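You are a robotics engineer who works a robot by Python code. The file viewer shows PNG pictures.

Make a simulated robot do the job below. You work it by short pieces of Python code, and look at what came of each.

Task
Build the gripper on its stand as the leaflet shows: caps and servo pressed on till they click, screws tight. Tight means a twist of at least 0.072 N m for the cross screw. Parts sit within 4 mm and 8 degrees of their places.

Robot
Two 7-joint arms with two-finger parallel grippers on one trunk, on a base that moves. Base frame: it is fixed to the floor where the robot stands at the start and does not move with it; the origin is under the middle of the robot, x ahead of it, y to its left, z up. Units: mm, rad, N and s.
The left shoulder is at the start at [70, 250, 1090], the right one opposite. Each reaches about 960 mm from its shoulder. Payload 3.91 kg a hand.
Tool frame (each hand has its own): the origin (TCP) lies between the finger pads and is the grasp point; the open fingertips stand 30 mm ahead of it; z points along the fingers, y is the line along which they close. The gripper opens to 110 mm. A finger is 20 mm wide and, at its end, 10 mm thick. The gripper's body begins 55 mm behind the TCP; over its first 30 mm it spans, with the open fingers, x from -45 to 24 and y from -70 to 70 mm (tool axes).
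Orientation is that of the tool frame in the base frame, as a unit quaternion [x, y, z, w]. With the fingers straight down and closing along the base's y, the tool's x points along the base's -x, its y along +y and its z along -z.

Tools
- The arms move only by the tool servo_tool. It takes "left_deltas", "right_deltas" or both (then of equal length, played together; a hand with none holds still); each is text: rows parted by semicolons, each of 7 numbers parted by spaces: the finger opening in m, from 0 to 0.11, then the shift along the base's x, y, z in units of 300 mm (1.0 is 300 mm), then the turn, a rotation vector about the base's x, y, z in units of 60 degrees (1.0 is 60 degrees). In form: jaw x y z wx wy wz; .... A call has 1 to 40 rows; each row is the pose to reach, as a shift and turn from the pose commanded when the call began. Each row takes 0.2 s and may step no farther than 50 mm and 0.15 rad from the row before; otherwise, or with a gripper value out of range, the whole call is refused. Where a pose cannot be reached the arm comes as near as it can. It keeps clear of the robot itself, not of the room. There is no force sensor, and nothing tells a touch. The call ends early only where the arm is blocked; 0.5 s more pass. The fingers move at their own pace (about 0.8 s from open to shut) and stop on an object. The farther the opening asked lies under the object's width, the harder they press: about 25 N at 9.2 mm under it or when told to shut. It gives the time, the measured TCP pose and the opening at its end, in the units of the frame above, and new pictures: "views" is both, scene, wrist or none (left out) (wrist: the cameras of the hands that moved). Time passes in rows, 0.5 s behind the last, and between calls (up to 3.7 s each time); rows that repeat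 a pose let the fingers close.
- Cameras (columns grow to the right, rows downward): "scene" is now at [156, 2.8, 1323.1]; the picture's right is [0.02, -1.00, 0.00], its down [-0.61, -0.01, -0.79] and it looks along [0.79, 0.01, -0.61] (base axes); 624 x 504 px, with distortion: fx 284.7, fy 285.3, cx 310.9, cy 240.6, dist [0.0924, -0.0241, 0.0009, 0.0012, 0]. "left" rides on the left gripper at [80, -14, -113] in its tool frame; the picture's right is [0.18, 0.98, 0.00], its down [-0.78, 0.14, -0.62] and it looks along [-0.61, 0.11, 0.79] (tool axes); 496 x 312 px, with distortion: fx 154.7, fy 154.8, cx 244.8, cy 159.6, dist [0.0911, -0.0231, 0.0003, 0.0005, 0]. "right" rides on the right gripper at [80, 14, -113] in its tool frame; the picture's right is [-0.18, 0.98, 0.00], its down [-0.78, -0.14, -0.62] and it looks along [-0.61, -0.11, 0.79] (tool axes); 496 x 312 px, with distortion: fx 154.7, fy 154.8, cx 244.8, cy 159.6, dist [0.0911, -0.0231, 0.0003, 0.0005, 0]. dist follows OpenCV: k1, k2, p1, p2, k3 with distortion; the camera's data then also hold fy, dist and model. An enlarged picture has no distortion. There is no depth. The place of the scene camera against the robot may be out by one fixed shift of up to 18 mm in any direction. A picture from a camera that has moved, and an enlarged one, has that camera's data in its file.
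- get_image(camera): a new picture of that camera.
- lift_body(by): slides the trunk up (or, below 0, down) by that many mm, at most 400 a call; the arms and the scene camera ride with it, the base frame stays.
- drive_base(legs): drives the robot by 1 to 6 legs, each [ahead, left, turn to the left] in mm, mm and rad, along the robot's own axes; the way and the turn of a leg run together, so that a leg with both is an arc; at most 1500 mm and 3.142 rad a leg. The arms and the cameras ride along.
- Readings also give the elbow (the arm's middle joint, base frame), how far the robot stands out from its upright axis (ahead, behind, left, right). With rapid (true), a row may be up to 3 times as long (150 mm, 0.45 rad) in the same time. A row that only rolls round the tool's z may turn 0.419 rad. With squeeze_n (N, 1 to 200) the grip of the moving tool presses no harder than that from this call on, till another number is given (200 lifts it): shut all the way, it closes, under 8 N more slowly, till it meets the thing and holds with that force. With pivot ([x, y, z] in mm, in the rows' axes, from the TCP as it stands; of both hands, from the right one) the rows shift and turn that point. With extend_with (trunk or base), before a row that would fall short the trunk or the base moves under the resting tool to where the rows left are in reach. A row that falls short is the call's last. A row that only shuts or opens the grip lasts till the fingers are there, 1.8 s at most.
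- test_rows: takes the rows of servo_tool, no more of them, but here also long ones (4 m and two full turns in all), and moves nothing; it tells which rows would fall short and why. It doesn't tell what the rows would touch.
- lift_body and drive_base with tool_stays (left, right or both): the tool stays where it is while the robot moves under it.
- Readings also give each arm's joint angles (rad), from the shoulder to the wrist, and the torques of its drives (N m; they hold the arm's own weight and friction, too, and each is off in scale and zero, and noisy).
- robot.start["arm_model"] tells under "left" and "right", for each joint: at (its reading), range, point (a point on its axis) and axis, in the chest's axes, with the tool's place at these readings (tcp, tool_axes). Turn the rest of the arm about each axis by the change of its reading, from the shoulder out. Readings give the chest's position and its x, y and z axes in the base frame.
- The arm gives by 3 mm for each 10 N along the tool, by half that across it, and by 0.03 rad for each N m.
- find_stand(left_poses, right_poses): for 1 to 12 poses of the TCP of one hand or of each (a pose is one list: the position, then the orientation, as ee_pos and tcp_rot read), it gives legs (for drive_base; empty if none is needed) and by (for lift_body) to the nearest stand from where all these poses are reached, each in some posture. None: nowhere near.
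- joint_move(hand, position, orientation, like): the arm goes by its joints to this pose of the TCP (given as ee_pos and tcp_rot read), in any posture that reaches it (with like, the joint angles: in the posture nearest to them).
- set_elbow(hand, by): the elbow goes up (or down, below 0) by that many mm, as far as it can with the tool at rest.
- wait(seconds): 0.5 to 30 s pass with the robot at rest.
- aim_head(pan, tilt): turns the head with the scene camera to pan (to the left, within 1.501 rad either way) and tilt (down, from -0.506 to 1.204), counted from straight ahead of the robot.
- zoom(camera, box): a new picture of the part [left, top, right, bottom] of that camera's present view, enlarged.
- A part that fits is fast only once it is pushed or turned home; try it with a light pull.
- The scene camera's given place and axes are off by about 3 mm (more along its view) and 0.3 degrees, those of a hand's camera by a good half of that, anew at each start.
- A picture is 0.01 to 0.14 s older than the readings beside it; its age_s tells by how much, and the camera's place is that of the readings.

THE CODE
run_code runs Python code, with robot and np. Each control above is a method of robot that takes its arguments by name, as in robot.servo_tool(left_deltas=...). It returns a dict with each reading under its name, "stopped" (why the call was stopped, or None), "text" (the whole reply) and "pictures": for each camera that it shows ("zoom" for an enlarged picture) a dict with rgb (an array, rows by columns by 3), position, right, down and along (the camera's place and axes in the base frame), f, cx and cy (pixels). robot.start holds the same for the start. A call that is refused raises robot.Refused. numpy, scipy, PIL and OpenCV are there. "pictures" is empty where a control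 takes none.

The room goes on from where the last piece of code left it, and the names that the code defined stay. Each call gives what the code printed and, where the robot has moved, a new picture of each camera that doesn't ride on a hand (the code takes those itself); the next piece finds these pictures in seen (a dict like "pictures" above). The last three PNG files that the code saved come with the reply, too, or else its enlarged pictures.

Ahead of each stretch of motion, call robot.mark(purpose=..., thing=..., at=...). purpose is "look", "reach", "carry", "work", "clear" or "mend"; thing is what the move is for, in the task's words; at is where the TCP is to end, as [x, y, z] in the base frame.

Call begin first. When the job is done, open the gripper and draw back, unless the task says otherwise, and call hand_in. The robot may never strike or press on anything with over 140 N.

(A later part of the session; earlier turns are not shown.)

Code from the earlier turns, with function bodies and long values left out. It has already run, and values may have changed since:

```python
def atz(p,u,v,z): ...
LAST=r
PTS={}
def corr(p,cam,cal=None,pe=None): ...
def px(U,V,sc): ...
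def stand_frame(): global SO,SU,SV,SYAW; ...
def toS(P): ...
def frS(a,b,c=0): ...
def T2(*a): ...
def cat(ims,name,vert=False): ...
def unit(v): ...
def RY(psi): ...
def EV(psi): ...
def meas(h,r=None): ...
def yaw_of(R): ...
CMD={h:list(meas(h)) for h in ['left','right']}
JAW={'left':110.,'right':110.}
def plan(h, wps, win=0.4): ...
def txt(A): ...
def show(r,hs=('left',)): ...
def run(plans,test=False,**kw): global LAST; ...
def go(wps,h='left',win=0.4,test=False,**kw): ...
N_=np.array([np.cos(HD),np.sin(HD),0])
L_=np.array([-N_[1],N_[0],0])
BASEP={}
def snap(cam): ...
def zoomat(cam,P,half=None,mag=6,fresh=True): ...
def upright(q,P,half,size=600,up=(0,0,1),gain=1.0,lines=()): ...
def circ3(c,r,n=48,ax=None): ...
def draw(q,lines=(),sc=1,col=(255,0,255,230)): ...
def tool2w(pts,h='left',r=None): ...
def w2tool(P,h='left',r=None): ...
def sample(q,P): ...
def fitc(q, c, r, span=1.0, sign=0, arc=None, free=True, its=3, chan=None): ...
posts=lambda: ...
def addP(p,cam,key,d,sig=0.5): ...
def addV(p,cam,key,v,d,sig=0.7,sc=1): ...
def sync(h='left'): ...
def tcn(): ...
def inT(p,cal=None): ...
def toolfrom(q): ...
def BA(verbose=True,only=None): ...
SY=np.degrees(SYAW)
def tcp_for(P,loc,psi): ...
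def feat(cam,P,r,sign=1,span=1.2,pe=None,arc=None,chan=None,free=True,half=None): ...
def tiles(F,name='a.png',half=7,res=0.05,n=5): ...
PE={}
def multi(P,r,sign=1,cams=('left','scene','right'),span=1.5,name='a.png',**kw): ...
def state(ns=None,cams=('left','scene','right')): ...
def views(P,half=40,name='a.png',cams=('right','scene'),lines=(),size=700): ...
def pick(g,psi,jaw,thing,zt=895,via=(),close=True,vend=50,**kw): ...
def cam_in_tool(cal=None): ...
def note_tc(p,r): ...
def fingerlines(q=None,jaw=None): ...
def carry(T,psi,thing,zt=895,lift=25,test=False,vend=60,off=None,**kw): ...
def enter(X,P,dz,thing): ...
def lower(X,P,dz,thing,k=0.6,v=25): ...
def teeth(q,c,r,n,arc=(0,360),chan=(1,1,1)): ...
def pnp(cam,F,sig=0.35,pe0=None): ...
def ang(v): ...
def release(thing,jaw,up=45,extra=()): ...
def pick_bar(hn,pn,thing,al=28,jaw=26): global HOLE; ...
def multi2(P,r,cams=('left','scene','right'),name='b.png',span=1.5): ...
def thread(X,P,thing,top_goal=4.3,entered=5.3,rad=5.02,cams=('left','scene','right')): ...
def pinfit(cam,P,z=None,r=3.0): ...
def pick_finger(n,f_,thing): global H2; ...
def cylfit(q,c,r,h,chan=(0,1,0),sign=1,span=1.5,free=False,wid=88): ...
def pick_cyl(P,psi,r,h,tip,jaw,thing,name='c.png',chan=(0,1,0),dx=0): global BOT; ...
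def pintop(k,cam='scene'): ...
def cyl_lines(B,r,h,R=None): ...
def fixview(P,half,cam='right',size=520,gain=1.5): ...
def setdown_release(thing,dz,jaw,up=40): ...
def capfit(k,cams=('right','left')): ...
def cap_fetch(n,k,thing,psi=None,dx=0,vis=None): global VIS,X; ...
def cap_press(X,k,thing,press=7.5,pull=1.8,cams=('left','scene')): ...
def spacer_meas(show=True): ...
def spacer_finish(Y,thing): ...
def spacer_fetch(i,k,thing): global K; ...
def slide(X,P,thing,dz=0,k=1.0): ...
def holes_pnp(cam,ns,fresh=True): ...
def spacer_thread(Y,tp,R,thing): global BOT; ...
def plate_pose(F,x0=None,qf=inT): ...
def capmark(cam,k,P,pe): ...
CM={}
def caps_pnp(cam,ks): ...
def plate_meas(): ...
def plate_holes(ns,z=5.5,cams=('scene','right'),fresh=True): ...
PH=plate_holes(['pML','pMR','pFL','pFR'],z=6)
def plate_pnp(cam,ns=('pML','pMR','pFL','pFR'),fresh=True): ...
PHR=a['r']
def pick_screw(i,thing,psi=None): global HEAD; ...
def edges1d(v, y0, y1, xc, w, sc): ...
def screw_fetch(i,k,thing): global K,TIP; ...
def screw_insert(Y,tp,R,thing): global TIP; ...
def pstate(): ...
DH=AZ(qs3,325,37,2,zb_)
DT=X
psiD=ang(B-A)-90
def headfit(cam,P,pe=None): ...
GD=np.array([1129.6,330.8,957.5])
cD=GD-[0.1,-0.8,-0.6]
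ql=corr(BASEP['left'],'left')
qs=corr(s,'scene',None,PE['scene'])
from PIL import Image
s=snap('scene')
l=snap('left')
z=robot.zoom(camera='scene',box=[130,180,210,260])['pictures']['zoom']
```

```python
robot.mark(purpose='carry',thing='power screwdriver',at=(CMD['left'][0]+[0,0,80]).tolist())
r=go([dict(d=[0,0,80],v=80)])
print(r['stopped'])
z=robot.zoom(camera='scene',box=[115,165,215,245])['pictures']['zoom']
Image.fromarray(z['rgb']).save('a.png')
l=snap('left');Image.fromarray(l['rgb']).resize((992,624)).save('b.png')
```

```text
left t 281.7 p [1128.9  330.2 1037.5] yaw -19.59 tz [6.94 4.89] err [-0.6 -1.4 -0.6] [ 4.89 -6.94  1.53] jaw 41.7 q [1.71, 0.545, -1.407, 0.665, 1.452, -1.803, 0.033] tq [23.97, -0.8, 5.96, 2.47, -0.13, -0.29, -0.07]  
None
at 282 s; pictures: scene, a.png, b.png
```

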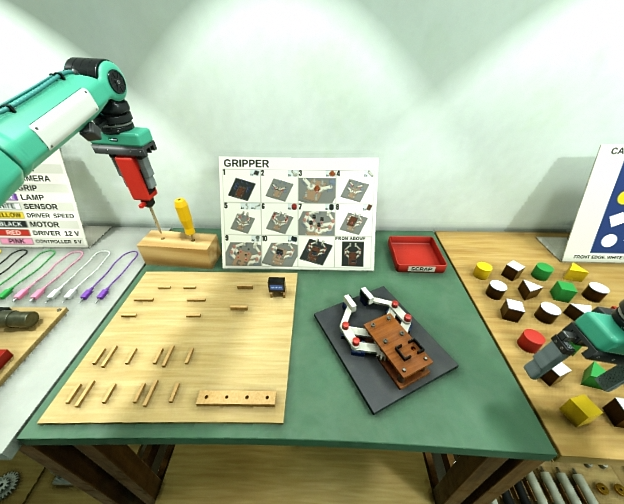

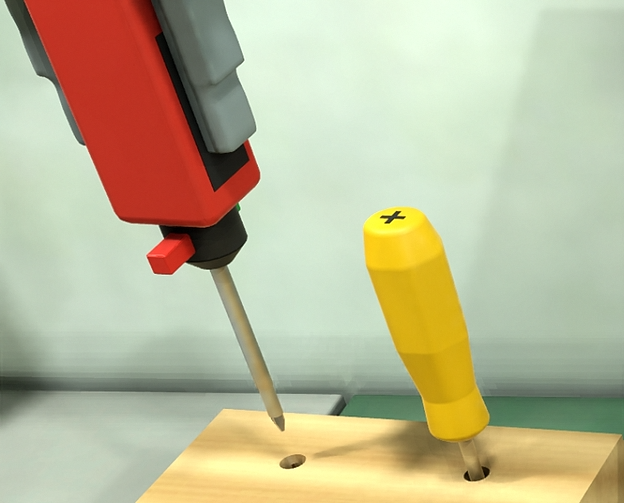

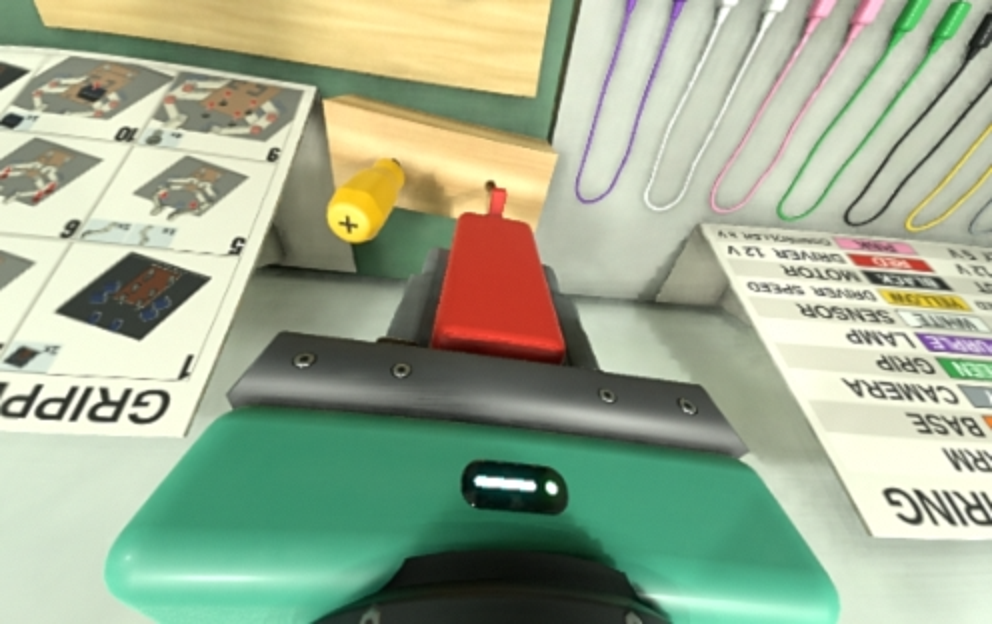

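```python
P=np.array([1130.,330,865])
p=zoomat('scene',P,25); q=upright(corr(p,'scene',None,PE.get('scene')),P,30,700,gain=1.0)
lines=[np.array([[1130.9,329.8,849.2],[1130.9,329.8,900]])]+[circ3(np.array([1130.9,329.8,z]),3.5) for z in (849.2,860,870,880)]
cat([draw(q,lines)],'a.png')
print(SO,SU,SV,{k:PTS[k] for k in PTS},N_,L_)
```

```text
[ 697.41 -149.4   826.96] [0.98 0.21 0.  ] [-0.21  0.98  0.  ] {'FL': array([ 732.33, -121.53,  826.96]), 'FR': array([ 740.75, -160.63,  826.96]), 'ML': array([ 693.23, -129.94,  826.96]), 'MR': array([ 701.64, -169.04,  826.95]), 'NL': array([ 635.49, -136.91,  837.4 ]), 'NR': array([ 645.8 , -185.83,  837.4 ]), 'PP': array([ 669.69, -175.66,  815.77]), 'capA': array([857.43, 389.08, 796.67]), 'fLf': array([962.9 , 350.69, 799.91]), 'fLn': array([922.91, 350.9 , 799.38]), 'fRf': array([914.51, 242.26, 799.44]), 'fRn': array([875.94, 252.86, 799.04]), 'lAh': array([830.99, 410.03, 799.03]), 'lAp': array([816.65, 356.94, 811.64]), 'lBh': array([800.7 , 299.33, 799.04]), 'lBp': array([786.34, 246.24, 811.64]), 'pFL': array([968.41, 140.56, 804.14]), 'pFR': array([957.88, 101.98, 804.14]), 'pML': array([929.8 , 151.01, 804.14]), 'pMR': array([919.26, 112.42, 804.14]), 'pNL': array([875.11, 171.24, 804.14]), 'pNR': array([861.88, 123.02, 804.14]), 'pin': array([853.52, 299.02, 806.04]), 'gBh': array([733.18, 317.8 , 799.05]), 'gBp': array([718.81, 264.71, 811.63])} [ 0.97 -0.26  0.  ] [0.26 0.97 0.  ]
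at 282 s; pictures: a.png
```

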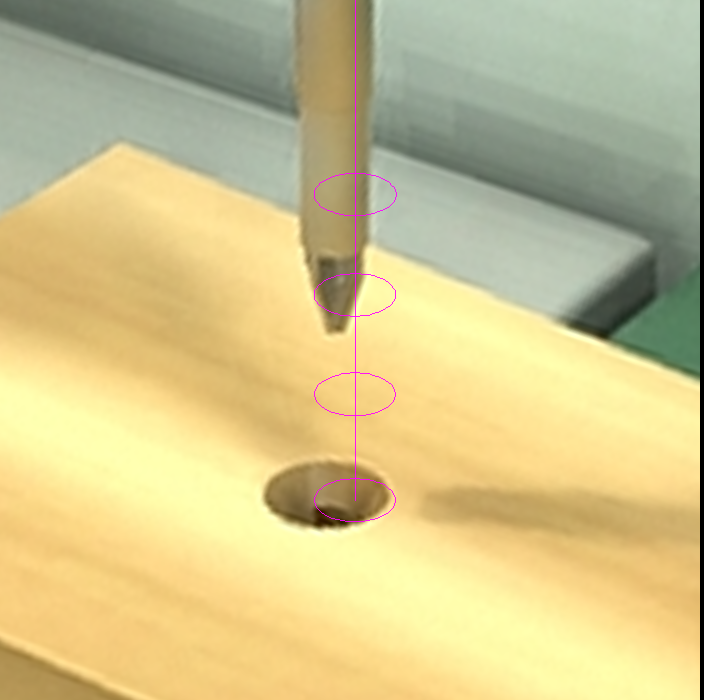

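```python
TIPZ=171.0
HD={k:PTS[k]+[0,0,13.3] for k in ['FL','FR','MR','ML']}
REF={}
rows=[]
for c in ('right','scene'):
    ims=[]
    for k in HD:
        p=zoomat(c,HD[k],10); REF[c,k]=p
        ims.append(draw(upright(corr(p,c,None,PE.get(c)),HD[k],12,380,gain=1.5 if c=='right' else 1.2),[circ3(HD[k],4.5),circ3(HD[k]-[0,0,7.4],4.5)]))
    cat(ims,'a.png' if c=='right' else 'b.png')
def nl(n,l,z): return np.r_[(n*N_+l*L_)[:2],z]
T=HD['FL']+[0,0,TIPZ+10]
wp=[dict(p=nl(900,590,1040),v=180),dict(p=np.r_[(T+unit(np.r_[(nl(900,590,0)-T)[:2],0])*25)[:2],1040]),dict(p=T,v=80)]
go(wp,win=0.6,test=True)
```

```text
20 rows every row is in reach
at 282 s; pictures: scene, a.png, b.png
```

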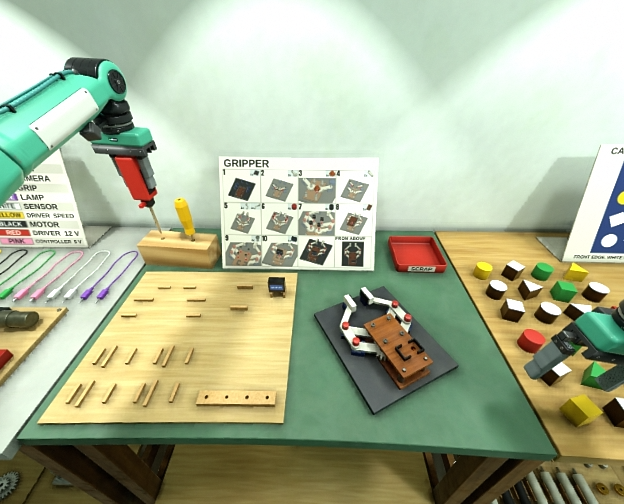

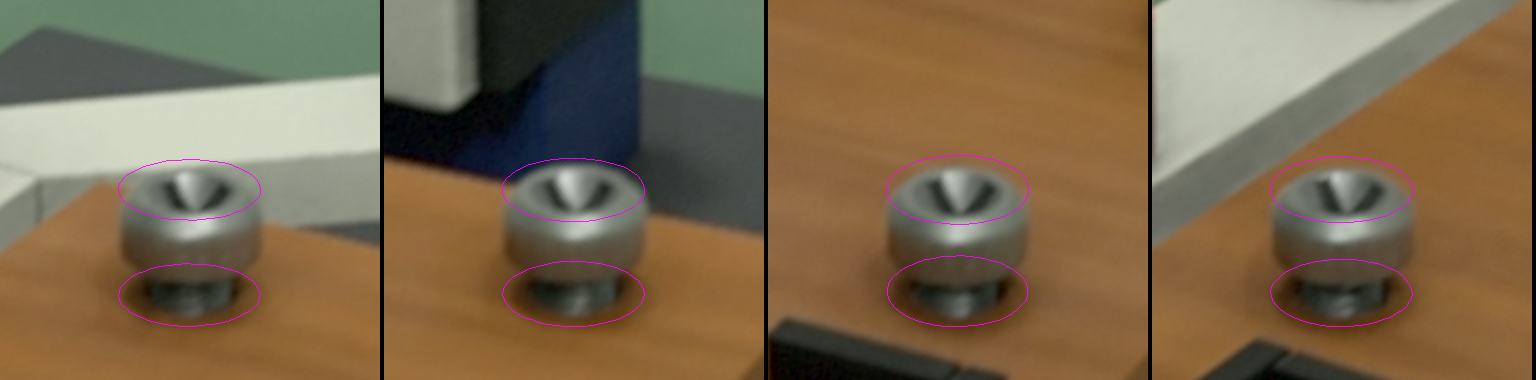

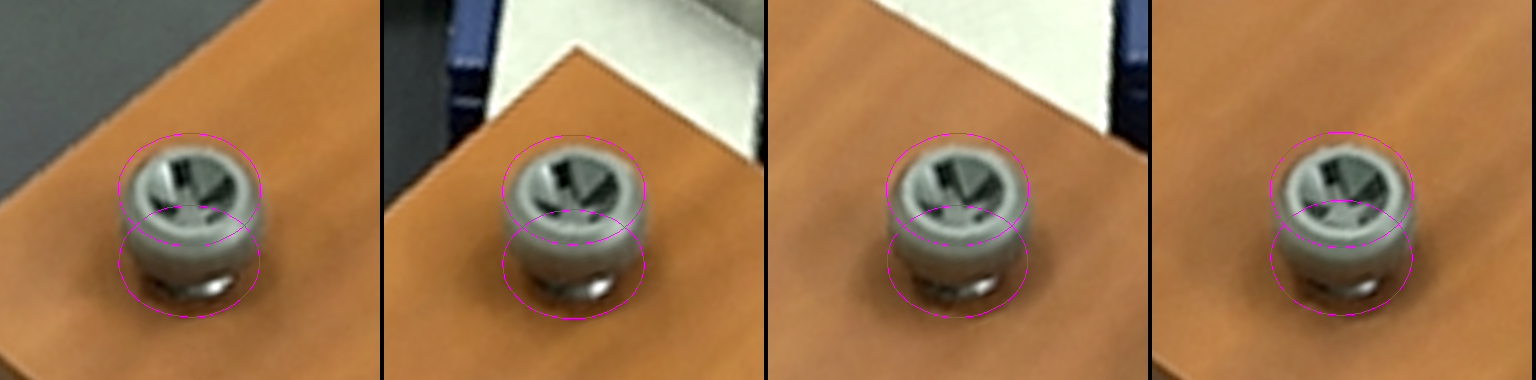

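```python
robot.mark(purpose='carry',thing='power screwdriver to the far left screw',at=T.tolist())
r=go(wp,win=0.6)
views(HD['FL']+[0,0,6],16,'a.png',lines=[circ3(HD['FL'],4.5),np.array([HD['FL'],HD['FL']+[0,0,25]]),np.array([HD['FL']+[0,0,10]])])
l=snap('left');Image.fromarray(l['rgb']).resize((992,624)).save('b.png')
l=snap('right');Image.fromarray(l['rgb']).resize((992,624)).save('c.png')
```

```text
left t 286.8 p [ 731.8 -122.2 1020.3] yaw -19.59 tz [6.94 4.89] err [-0.53 -0.67 -0.96] [ 4.89 -6.94  1.53] jaw 41.7 q [1.749, 0.037, -1.468, 1.513, 1.735, -1.691, 1.412] tq [19.48, 1.34, 10.07, 0.33, -0.25, -0.22, -0.12]
at 287 s; pictures: scene, a.png, b.png, c.png
```

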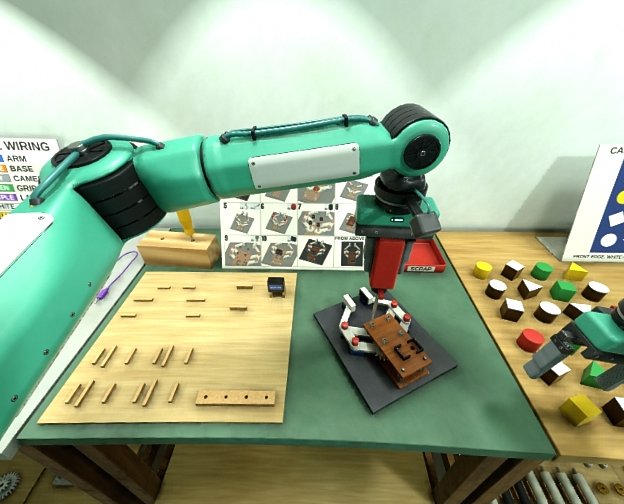

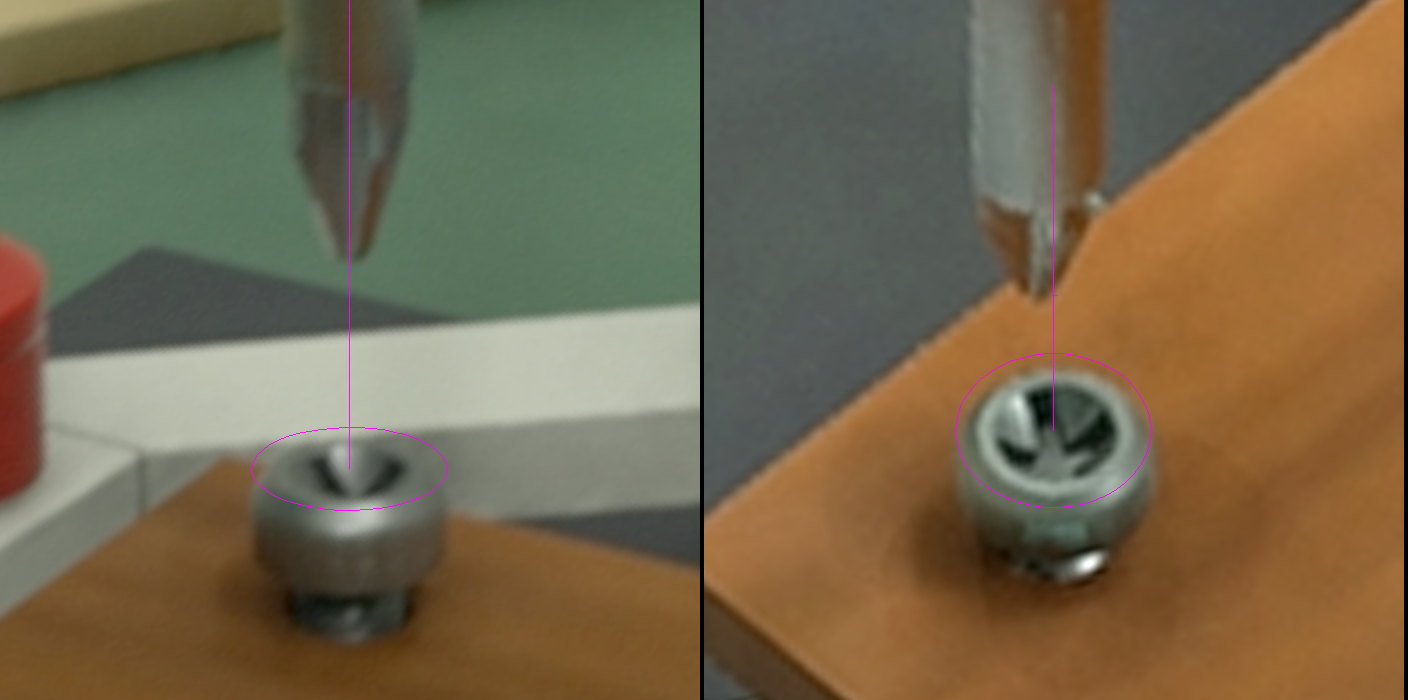

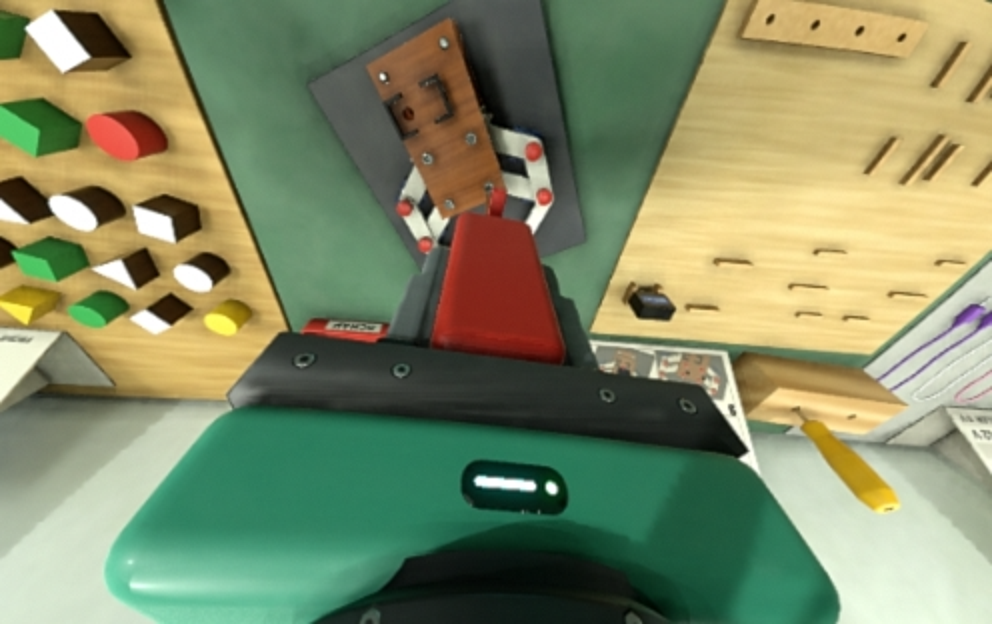

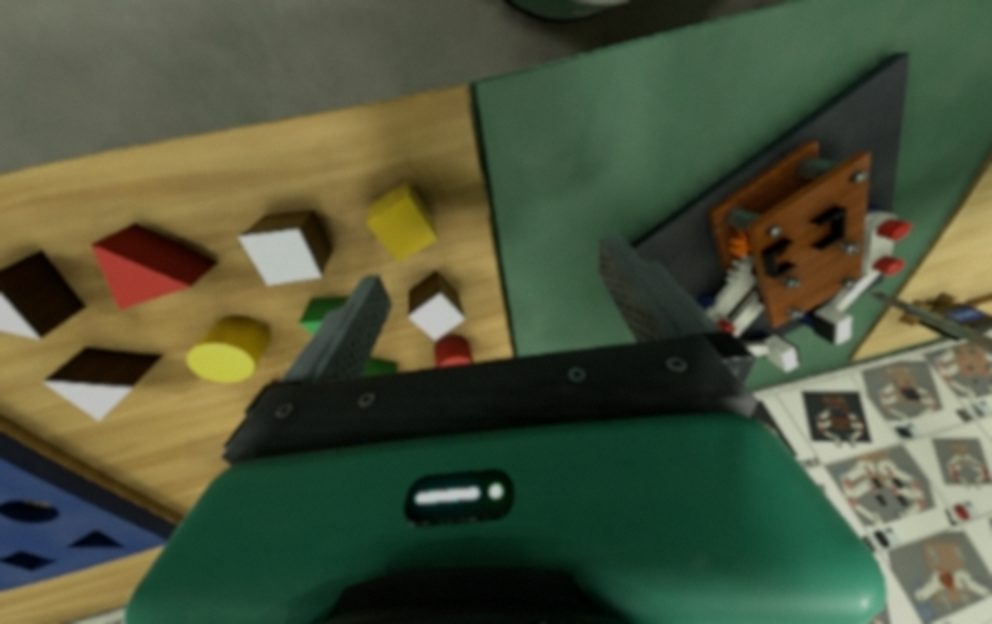

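```python
SERVP=np.r_[(np.array([924.5,131.7])-80*np.array([np.sin(np.radians(15.1)),np.cos(np.radians(15.1))])),815]
SV_IM={'l1':zoomat('left',SERVP,45),'s1':zoomat('scene',SERVP,45)}
robot.mark(purpose='work',thing='far left screw',at=(T+[-0.5,-0.4,-14]).tolist())
r=go([dict(d=[-0.5,-0.4,-6],v=30),dict(d=[0,0,-8],v=15)])
def sv(k,name='a.png',half=16,dz=4):
    views(HD[k]+[0,0,dz],half,name,lines=[circ3(HD[k],4.5),np.array([HD[k],HD[k]+[0,0,25]]),np.array([HD[k]+[0,0,5]]),np.array([HD[k]+[0,0,10]])])
sv('FL')
```

```text
left t 288.5 p [ 732.1 -122.4 1007.2] yaw -19.45 tz [-3.6   2.65] err [ 0.27 -0.47 -0.06] [2.65 3.6  3.84] jaw 41.7 q [1.728, 0.037, -1.477, 1.511, 1.724, -1.681, 1.408] tq [18.99, 1.2, 8.99, 0.49, -0.61, -0.26, -0.05]
at 288 s; pictures: scene, a.png
```

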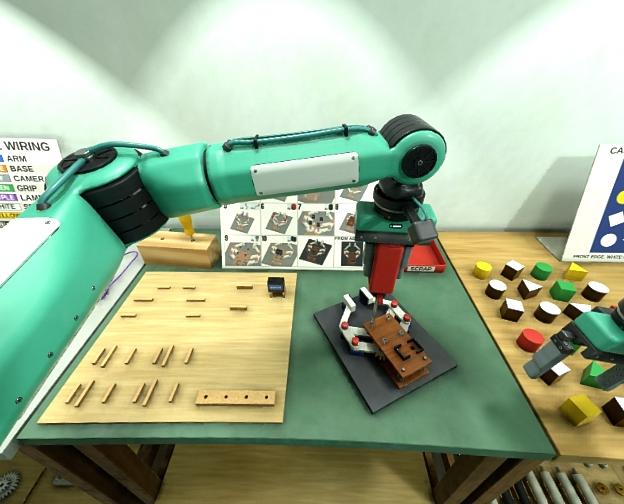

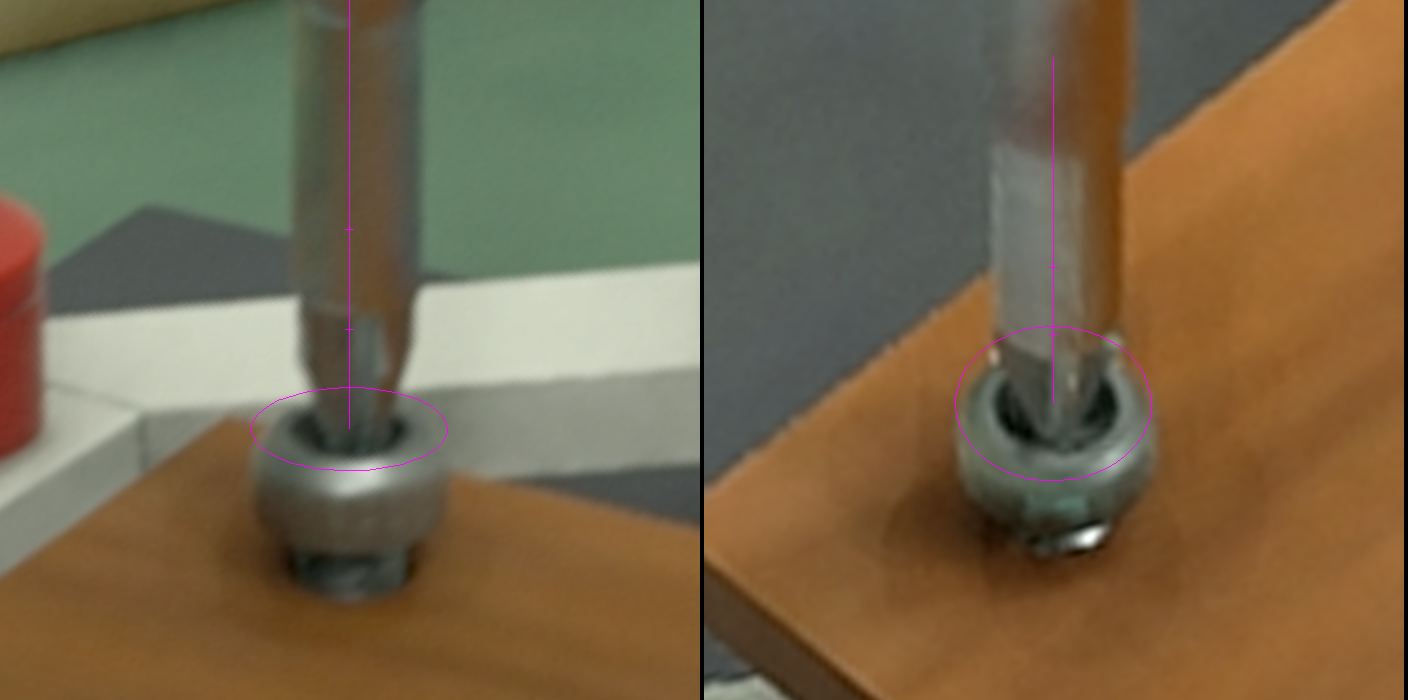

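```python
r=go([dict(d=[0,0,-4],v=8,hold=0.4)])
sv('FL','a.png')
```

```text
left t 290.0 p [ 731.5 -122.7 1006.3] yaw -19.70 tz [-0.94  6.26] err [-0.33 -0.77  3.04] [ 6.26  0.95 -0.44] jaw 41.7 q [1.728, 0.037, -1.478, 1.515, 1.721, -1.679, 1.41] tq [17.16, 0.13, 6.91, 0.39, -0.41, -0.18, -0.09]
at 290 s; pictures: scene, a.png
```

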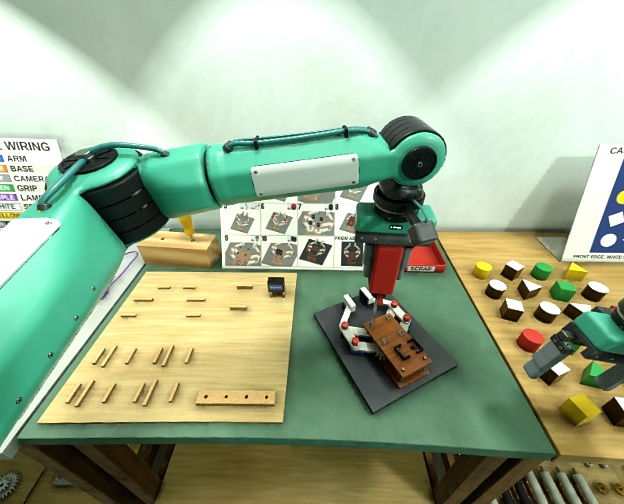

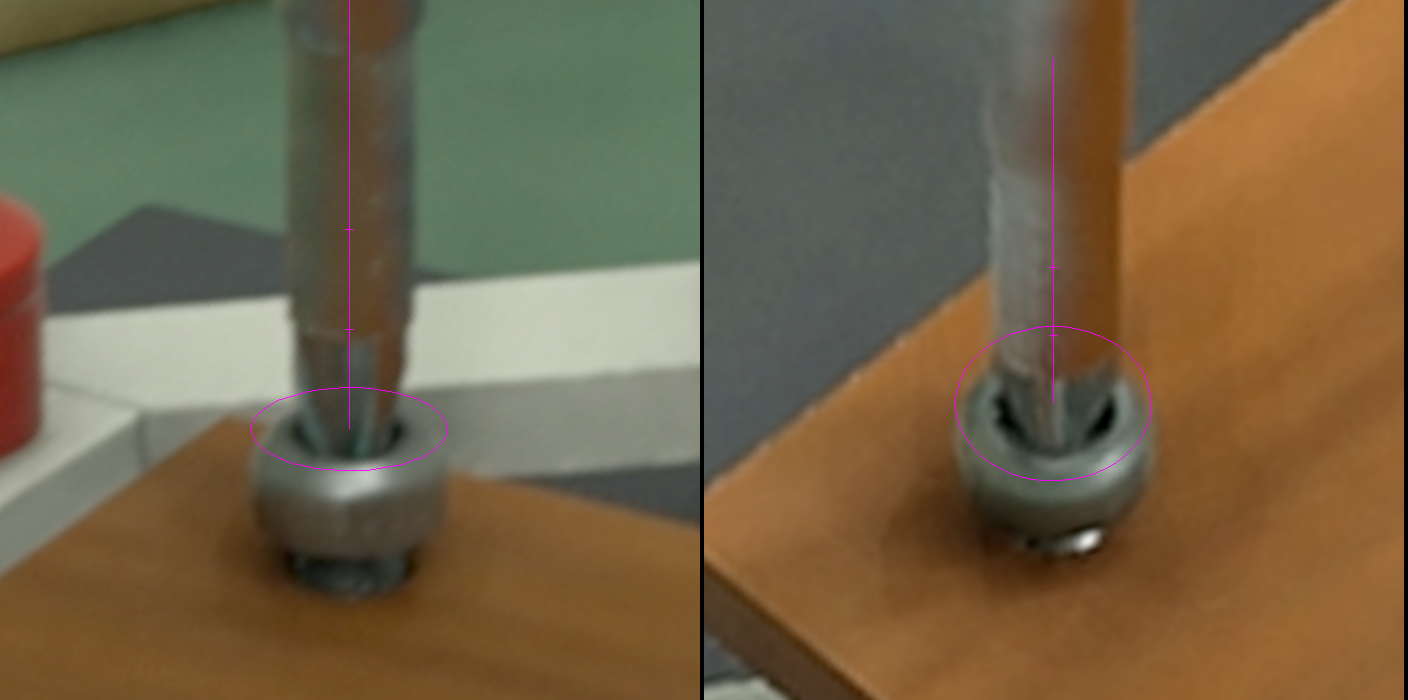

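```python
def strip(k,half=9,size=380,dz=0):
    out=[]
    for c in ('right','scene'):
        p=zoomat(c,HD[k],10)
        out.append(draw(upright(corr(p,c,None,PE.get(c)),HD[k]+[0,0,dz],half,size,gain=1.5 if c=='right' else 1.2),[circ3(HD[k],4.5),circ3(HD[k]-[0,0,7.4],4.5)]))
    return out
A0=strip('FL')
r=robot.wait(seconds=1.0); show(r)
A1=strip('FL')
cat([A0[0],A1[0],A0[1],A1[1]],'a.png')
```

```text
left t 295.4 p [ 732.7 -122.3 1004.8] yaw -19.70 tz [-0.94  6.26] err [ 0.87 -0.37  1.54] [ 6.26  0.95 -0.44] jaw 41.7 q [1.726, 0.037, -1.48, 1.517, 1.719, -1.677, 1.412] tq [18.27, 1.3, 7.86, 0.21, -0.39, -0.23, -0.17]
at 296 s; pictures: scene, a.png
```

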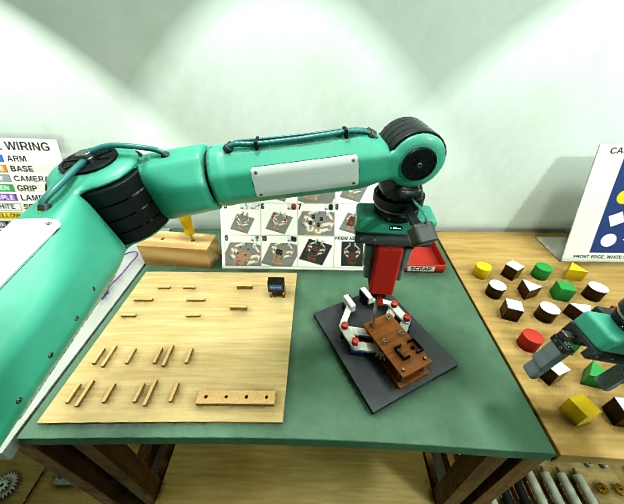

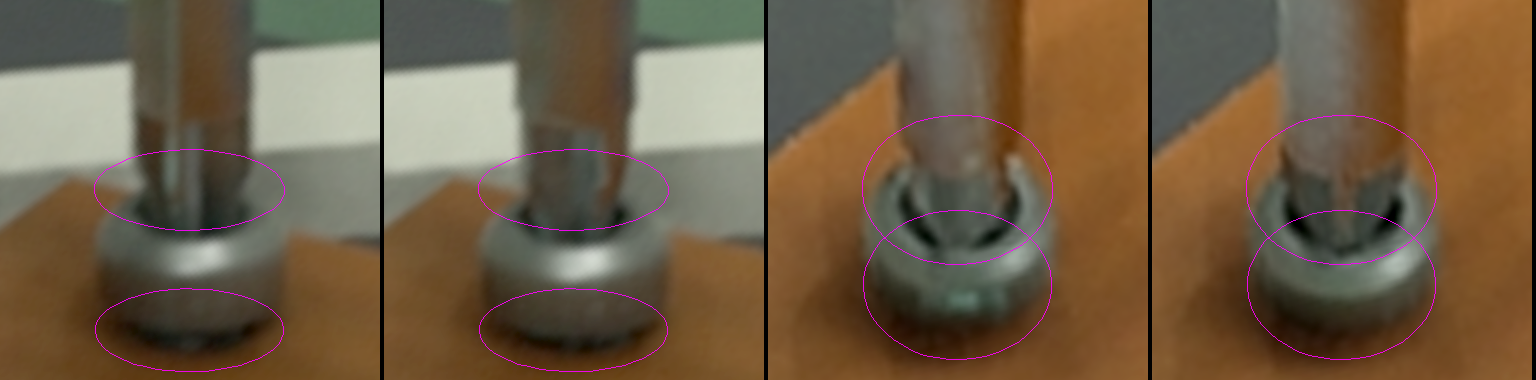

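```python
r=go([dict(d=[0,0,-4],v=8,hold=1.0)])
A=[strip('FL')]
r=robot.wait(seconds=0.7); show(r); A.append(strip('FL'))
r=robot.wait(seconds=0.5); show(r); A.append(strip('FL'))
cat([a[0] for a in A],'a.png');cat([a[1] for a in A],'b.png')
```

```text
left t 298.4 p [ 731.9 -122.4 1002.9] yaw -19.70 tz [0.68 3.94] err [ 0.07 -0.47  3.64] [ 3.94 -0.68 -0.44] jaw 41.7 q [1.723, 0.037, -1.482, 1.518, 1.716, -1.676, 1.414] tq [15.72, 0.78, 6.19, 0.42, -0.2, -0.02, -0.06]  
left t 299.5 p [ 732.1 -122.3 1002.9] yaw -18.30 tz [2.61 3.63] err [ 0.27 -0.37  3.64] [ 3.6  -2.65 23.9 ] jaw 41.7 q [1.723, 0.037, -1.482, 1.518, 1.716, -1.674, 1.436] tq [16.38, 0.2, 6.32, 1.35, -0.09, -0.2, -0.8]  
left t 300.0 p [ 732.1 -122.3 1002.9] yaw -18.42 tz [2.61 3.63] err [ 0.27 -0.37  3.64] [ 3.6  -2.65 21.92] jaw 41.7 q [1.723, 0.037, -1.482, 1.518, 1.716, -1.674, 1.435] tq [16.2, -0.19, 6.14, 1.33, -0.24, -0.19, -0.77]
at 300 s; pictures: scene, a.png, b.png
```

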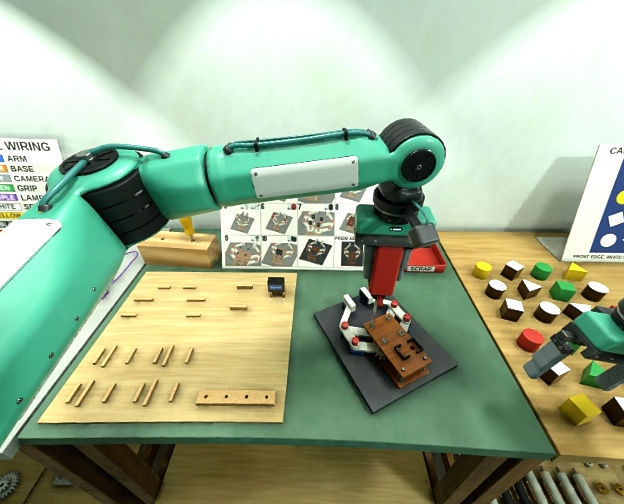

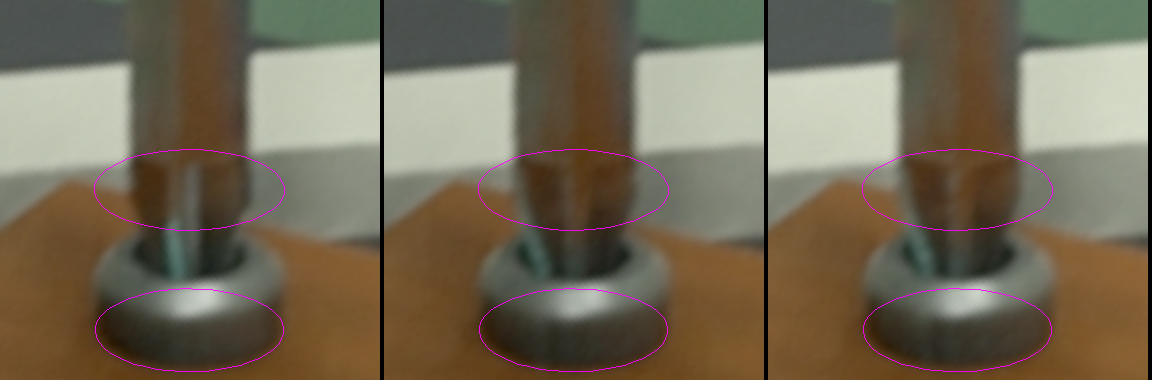

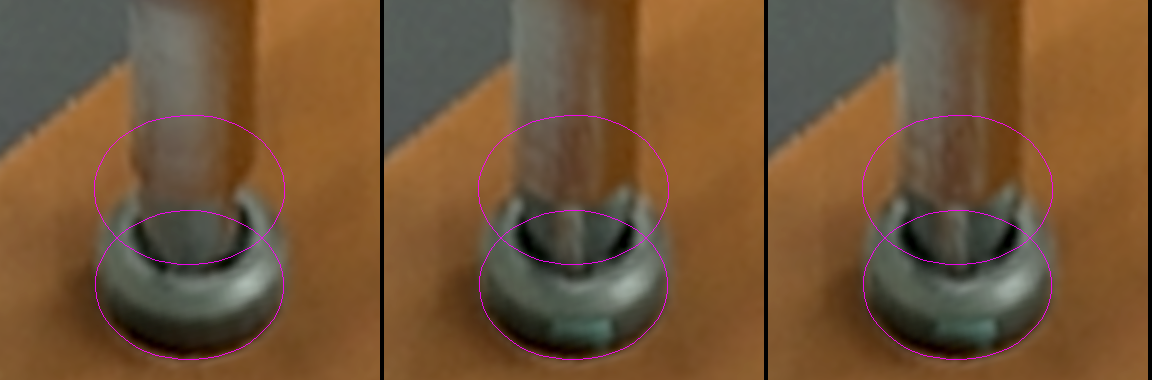

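```python
DOFF=np.array([-0.5,-0.4,0])
def hover(k,h=6):
    c=HD[k]+DOFF+[0,0,TIPZ+h]; p0=CMD['left'][0]
    robot.mark(purpose='carry',thing='power screwdriver to the next screw',at=c.tolist())
    zt=HD[k][2]+TIPZ+12
    return go([dict(p=np.r_[p0[:2],zt],v=60),dict(p=np.r_[c[:2],zt],v=90),dict(p=c,v=30)])
r=hover('FR')
sv('FR','a.png')
cat(strip('FL'),'b.png')
```

```text
left t 301.8 p [ 742.7 -160.  1015.7] yaw -19.70 tz [3.   5.57] err [ 2.45  1.03 -1.56] [ 5.57 -3.   -0.44] jaw 41.7 q [1.738, -0.059, -1.468, 1.36, 1.712, -1.696, 1.353] tq [20.35, 1.71, 8.94, 0.28, -0.14, -0.17, -0.06]
at 302 s; pictures: scene, a.png, b.png
```

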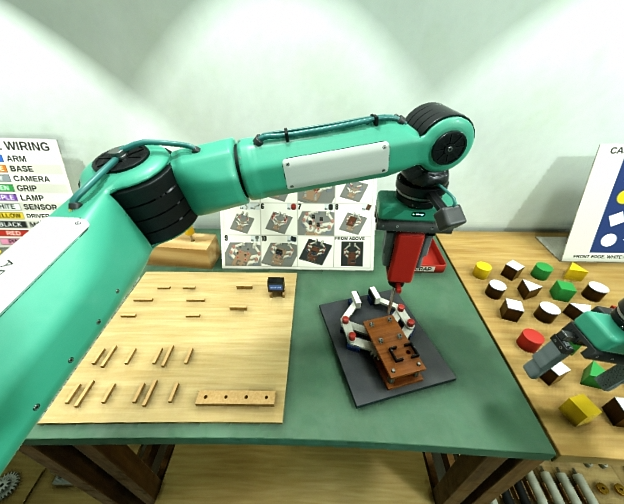

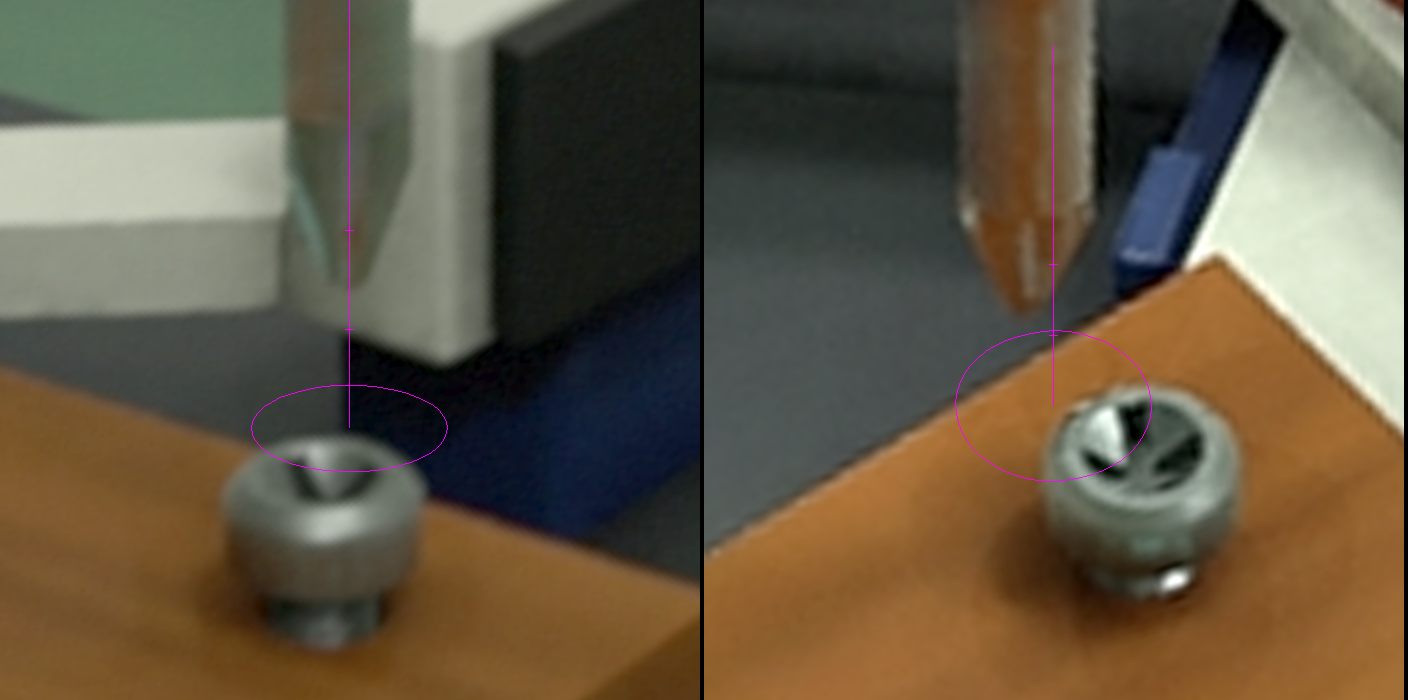

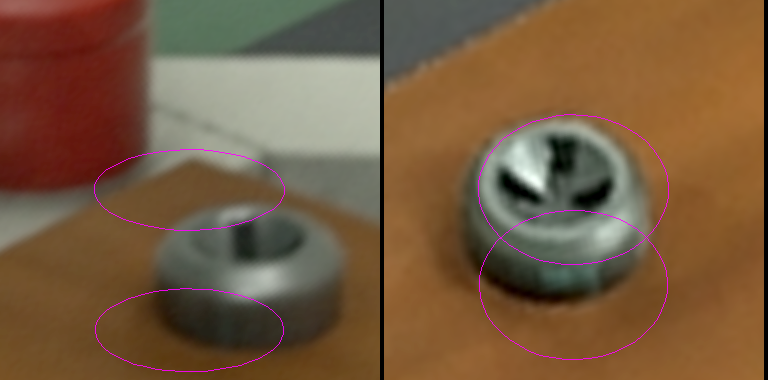

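```python
print(PE, {k:toS(v) for k,v in PH.items()})
print(CMD['right'], meas('right',LAST))
p=zoomat('scene',frS(0,0,-20),120); Image.fromarray(p['rgb']).resize((1248,1006),Image.LANCZOS).save('a.png')
l=snap('left');Image.fromarray(l['rgb']).resize((992,624)).save('b.png')
l=snap('right');Image.fromarray(l['rgb']).resize((992,624)).save('c.png')
```

```text
{'left': array([-0.17, -0.44,  0.05,  1.88,  0.04,  1.87]), 'scene': array([-0.15, -0.39,  0.01,  0.05, -0.13, -0.1 ]), 'right': array([-0.09,  0.12,  0.14, -0.54, -0.12,  0.08])} {'pML': array([ 0.05, 19.51,  5.9 ]), 'pMR': array([  0.23, -20.45,   6.03]), 'pFL': array([39.96, 19.57,  6.08]), 'pFR': array([ 40.28, -20.53,   5.88]), 'hole': array([-32.26, -20.56,   5.9 ])}
[array([ 553.4, -370.8,  891.4]), array([[-0.97,  0.25,  0.06],
       [ 0.26,  0.95,  0.2 ],
       [-0.  ,  0.21, -0.98]])] (array([ 554.4, -372. ,  891.1]), array([[-0.97,  0.25,  0.06],
       [ 0.26,  0.95,  0.2 ],
       [-0.  ,  0.21, -0.98]]))
at 302 s; pictures: a.png, b.png, c.png
```

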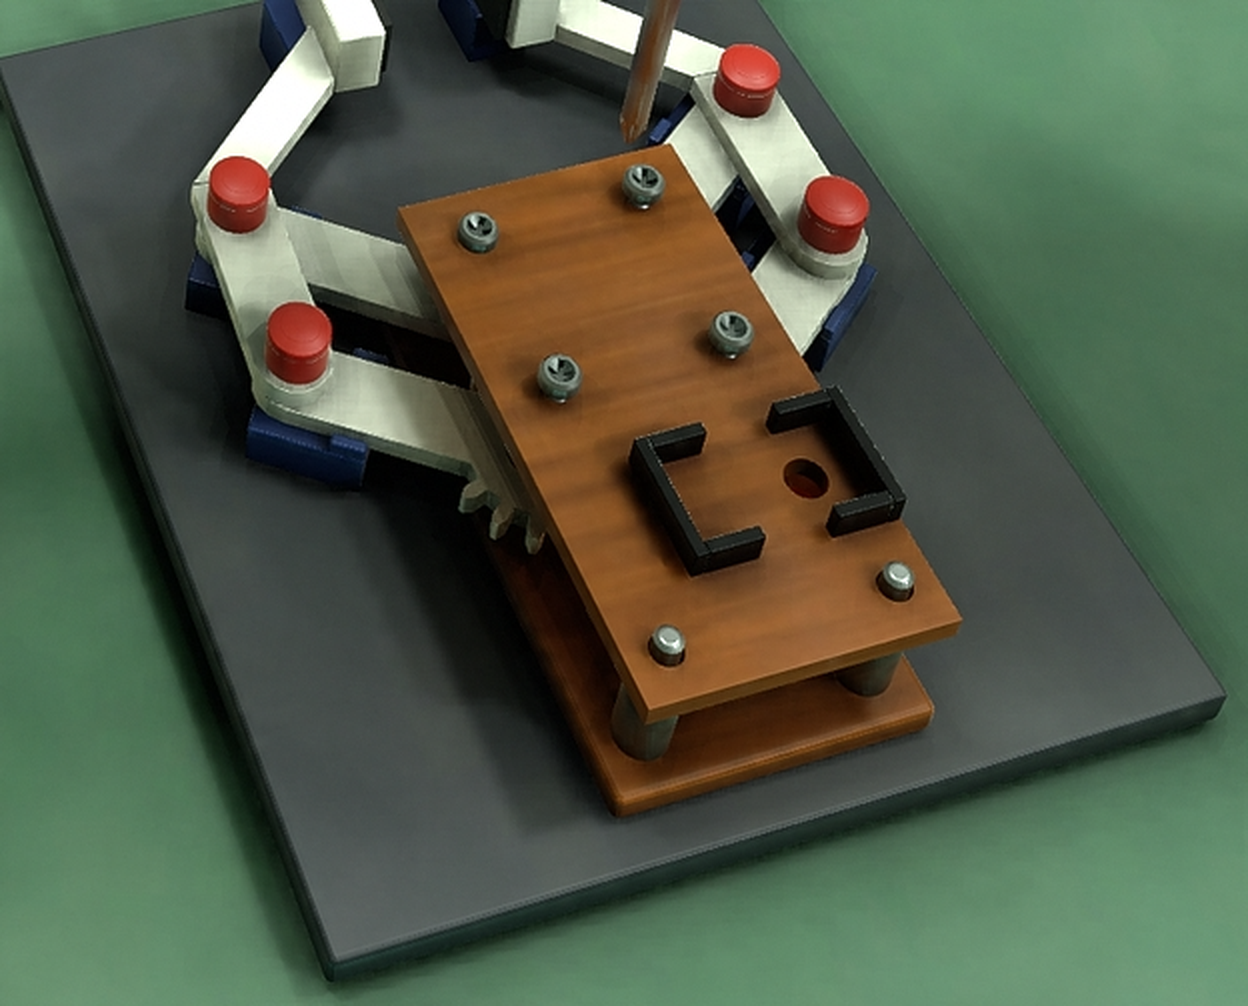

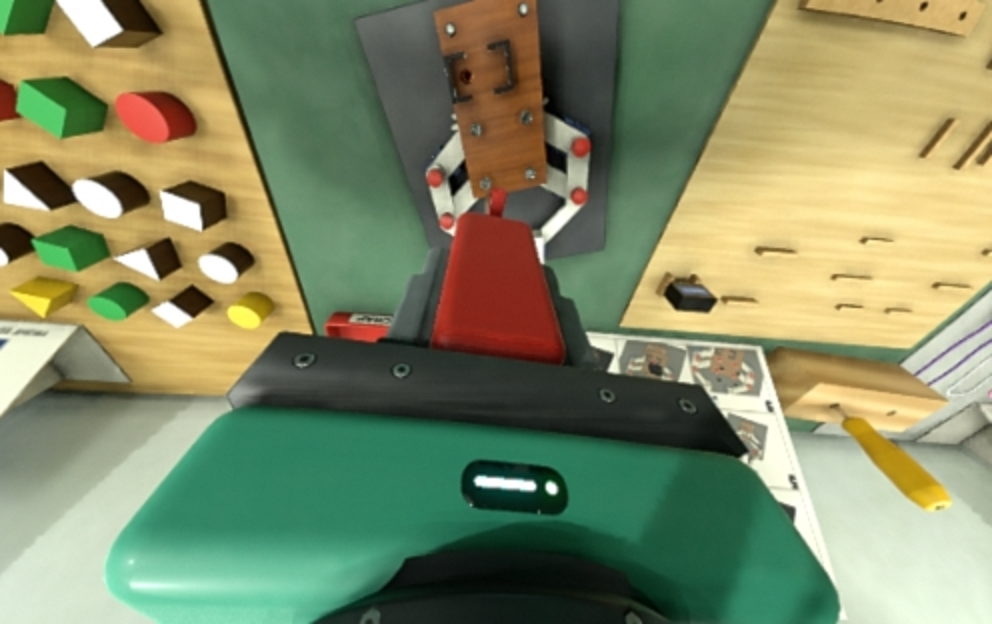

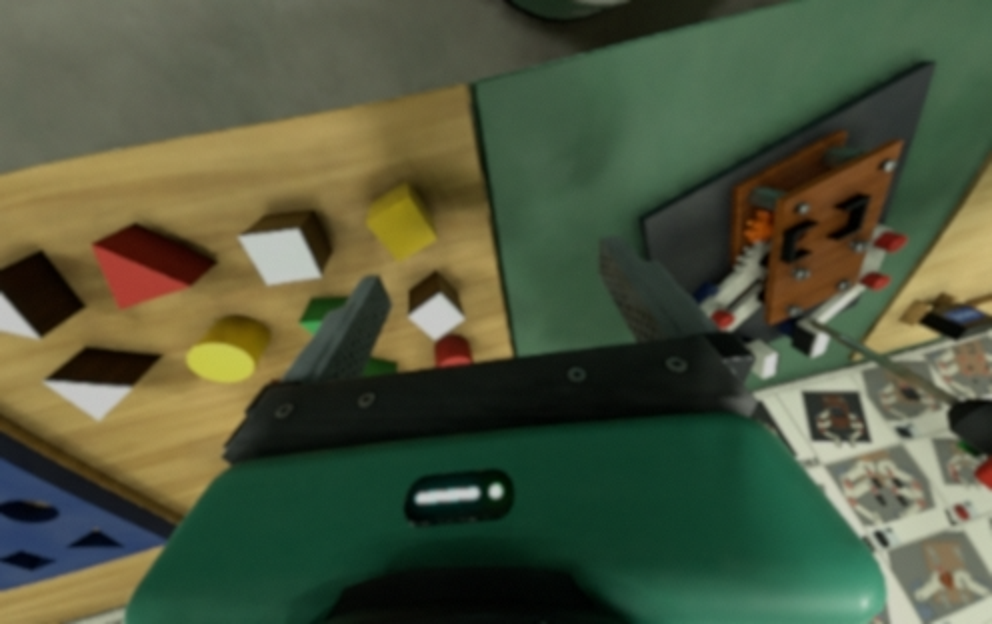

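```python
S_OLD=(SO.copy(),SU.copy(),SV.copy(),SY)
LOC=dict(PTS={k:toS(PTS[k]) for k in ['FL','FR','MR','ML','NL','NR','PP']},PH={k:toS(v) for k,v in PH.items()},CM={k:toS(v) for k,v in CM.items()})
print(LOC['CM'])
# old head centres in the scene camera
LH={}
for k in HD:
    q=corr(REF['scene',k],'scene',None,PE['scene']); c,rr,e=fitc(q,HD[k],2.87,span=1.0,sign=1); LH[k]=toS(c); print(k,LH[k],rr,e)
HZs={k:13.3 for k in HD}; HZs['FL']=10.0
def setS(x,y,yaw):
    global SO,SU,SV,SY
    SO=np.array([x,y,SO[2]]); SY=yaw; a=np.radians(yaw); SU=np.array([np.cos(a),np.sin(a),0]); SV=np.array([-np.sin(a),np.cos(a),0])
    for k,v in LOC['PTS'].items(): PTS[k]=frS(*v)
    for k,v in LOC['PH'].items(): PH[k]=frS(*v)
    for k,v in LOC['CM'].items(): CM[k]=frS(*v)
    for k in HD: HD[k]=frS(LOC['PTS'][k][0],LOC['PTS'][k][1],HZs[k])
def rigid(Ls,Ws):
    Ls=np.array(Ls)[:,:2];Ws=np.array(Ws)[:,:2]; a=Ls-Ls.mean(0);b=Ws-Ws.mean(0)
    th=np.arctan2((a[:,0]*b[:,1]-a[:,1]*b[:,0]).sum(),(a*b).sum()); R=np.array([[np.cos(th),-np.sin(th)],[np.sin(th),np.cos(th)]])
    t=Ws.mean(0)-R@Ls.mean(0); return t[0],t[1],np.degrees(th),np.linalg.norm(Ws-(Ls@R.T+t),axis=1).round(2)
q=corr(p,'scene',None,PE['scene'])
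pk={'FL':(477,226),'FR':(644,180),'MR':(731,327),'ML':(559,372)}
Ws=[atz(q,*px(*pk[k],2),SO[2]+HZs[k]) for k in pk]
x,y,th,e=rigid([LH[k] for k in pk],Ws); print(x,y,th,e); setS(x,y,th)
def refit(ks=('FL','FR','MR','ML','hole'),apply=True):
    snap('scene'); Ls=[];Ws=[]
    for k in ks:
        if k=='hole': a=feat('scene',PH[k],PHR,1,span=1.5,pe=PE['scene']); L=LOC['PH'][k]; ok=abs(a['r']-PHR)<0.2
        elif k in HD: a=headfit('scene',HD[k]); L=LH[k]; ok=abs(a['r']-2.87)<0.2
        else: a=capmark('scene',k,CM['scene',k],PE['scene']); L=LOC['CM']['scene',k]; ok=True
        print(k,toS(a['c'])-L,a['r'],a['e'],ok)
        if ok and a['e']<0.1: Ls.append(L);Ws.append(a['c'])
    x,y,th,e=rigid(Ls,Ws); print('stand',round(x,2),round(y,2),round(th,2),e)
    if apply: setS(x,y,th)
refit(('FL','FR','MR','ML','hole','Ln','Lf','Rn','Rf'))
for nm,(U,V) in dict(nl=(333,962),nr=(1225,696),fl=(0,58)).items():
    print(nm,[toS(atz(q,*px(U,V,2),z)).round(1) for z in (788,790)], atz(q,*px(U,V,2),788))
print(toS(atz(q,*px(333,982,2),780)),toS(atz(q,*px(1221,717,2),780)))
sv('FR')
```

```text
{('scene', 'Ln'): array([30.34, 65.71, -9.45]), ('scene', 'Lf'): array([70.84, 65.01, -9.45]), ('scene', 'Rn'): array([ 31.5 , -65.4 ,  -9.45]), ('scene', 'Rf'): array([ 71.94, -65.01,  -9.45]), ('right', 'Ln'): array([30.54, 65.62, -9.45]), ('right', 'Lf'): array([71.28, 65.14, -9.45])}
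FL [39.75 20.04 13.3 ] 2.84 0.047
FR [ 39.96 -19.98  13.3 ] 2.84 0.053
MR [ -0.08 -20.03  13.29] 2.86 0.044
ML [-0.28 19.99 13.3 ] 2.87 0.041
695.7768638948565 -142.64799541359872 0.9212669237795837 [0.26 0.34 0.26 0.18]
FL [ 0.15 -0.48 -3.3 ] 2.85 0.053 True
FR [ 0.35 -0.43  0.  ] 2.8 0.055 True
MR [ 0.39 -0.59  0.01] 2.84 0.051 True
ML [ 0.18 -0.64  0.  ] 2.84 0.042 True
hole [ 0.28 -0.68  0.  ] 4.53 0.024 True
Ln [ 0.82 -0.96  0.  ] 7 0.029 True
Lf [ 0.83 -1.29  0.  ] 7 0.042 True
Rn [-0.16 -0.59  0.  ] 7 0.03 True
Rf [-0.58 -0.79  0.  ] 7 0.043 True
stand 696.05 -143.19 0.56 [0.39 0.41 0.25 0.24 0.37 0.27 0.34 0.15 0.48]
nl [array([-79.3,  96.8, -39. ]), array([-80. ,  97.3, -37. ])] [615.84 -47.19 788.  ]
nr [array([ -76.4, -102.9,  -39. ]), array([ -77.1, -101.7,  -37. ])] [ 620.7  -246.84  788.  ]
fl [array([151.3,  98.7, -39. ]), array([149.7,  99.2, -37. ])] [846.4  -42.96 788.  ]
[-79.7   96.18 -46.96] [ -77.04 -104.16  -46.96]
at 302 s; pictures: a.png
```

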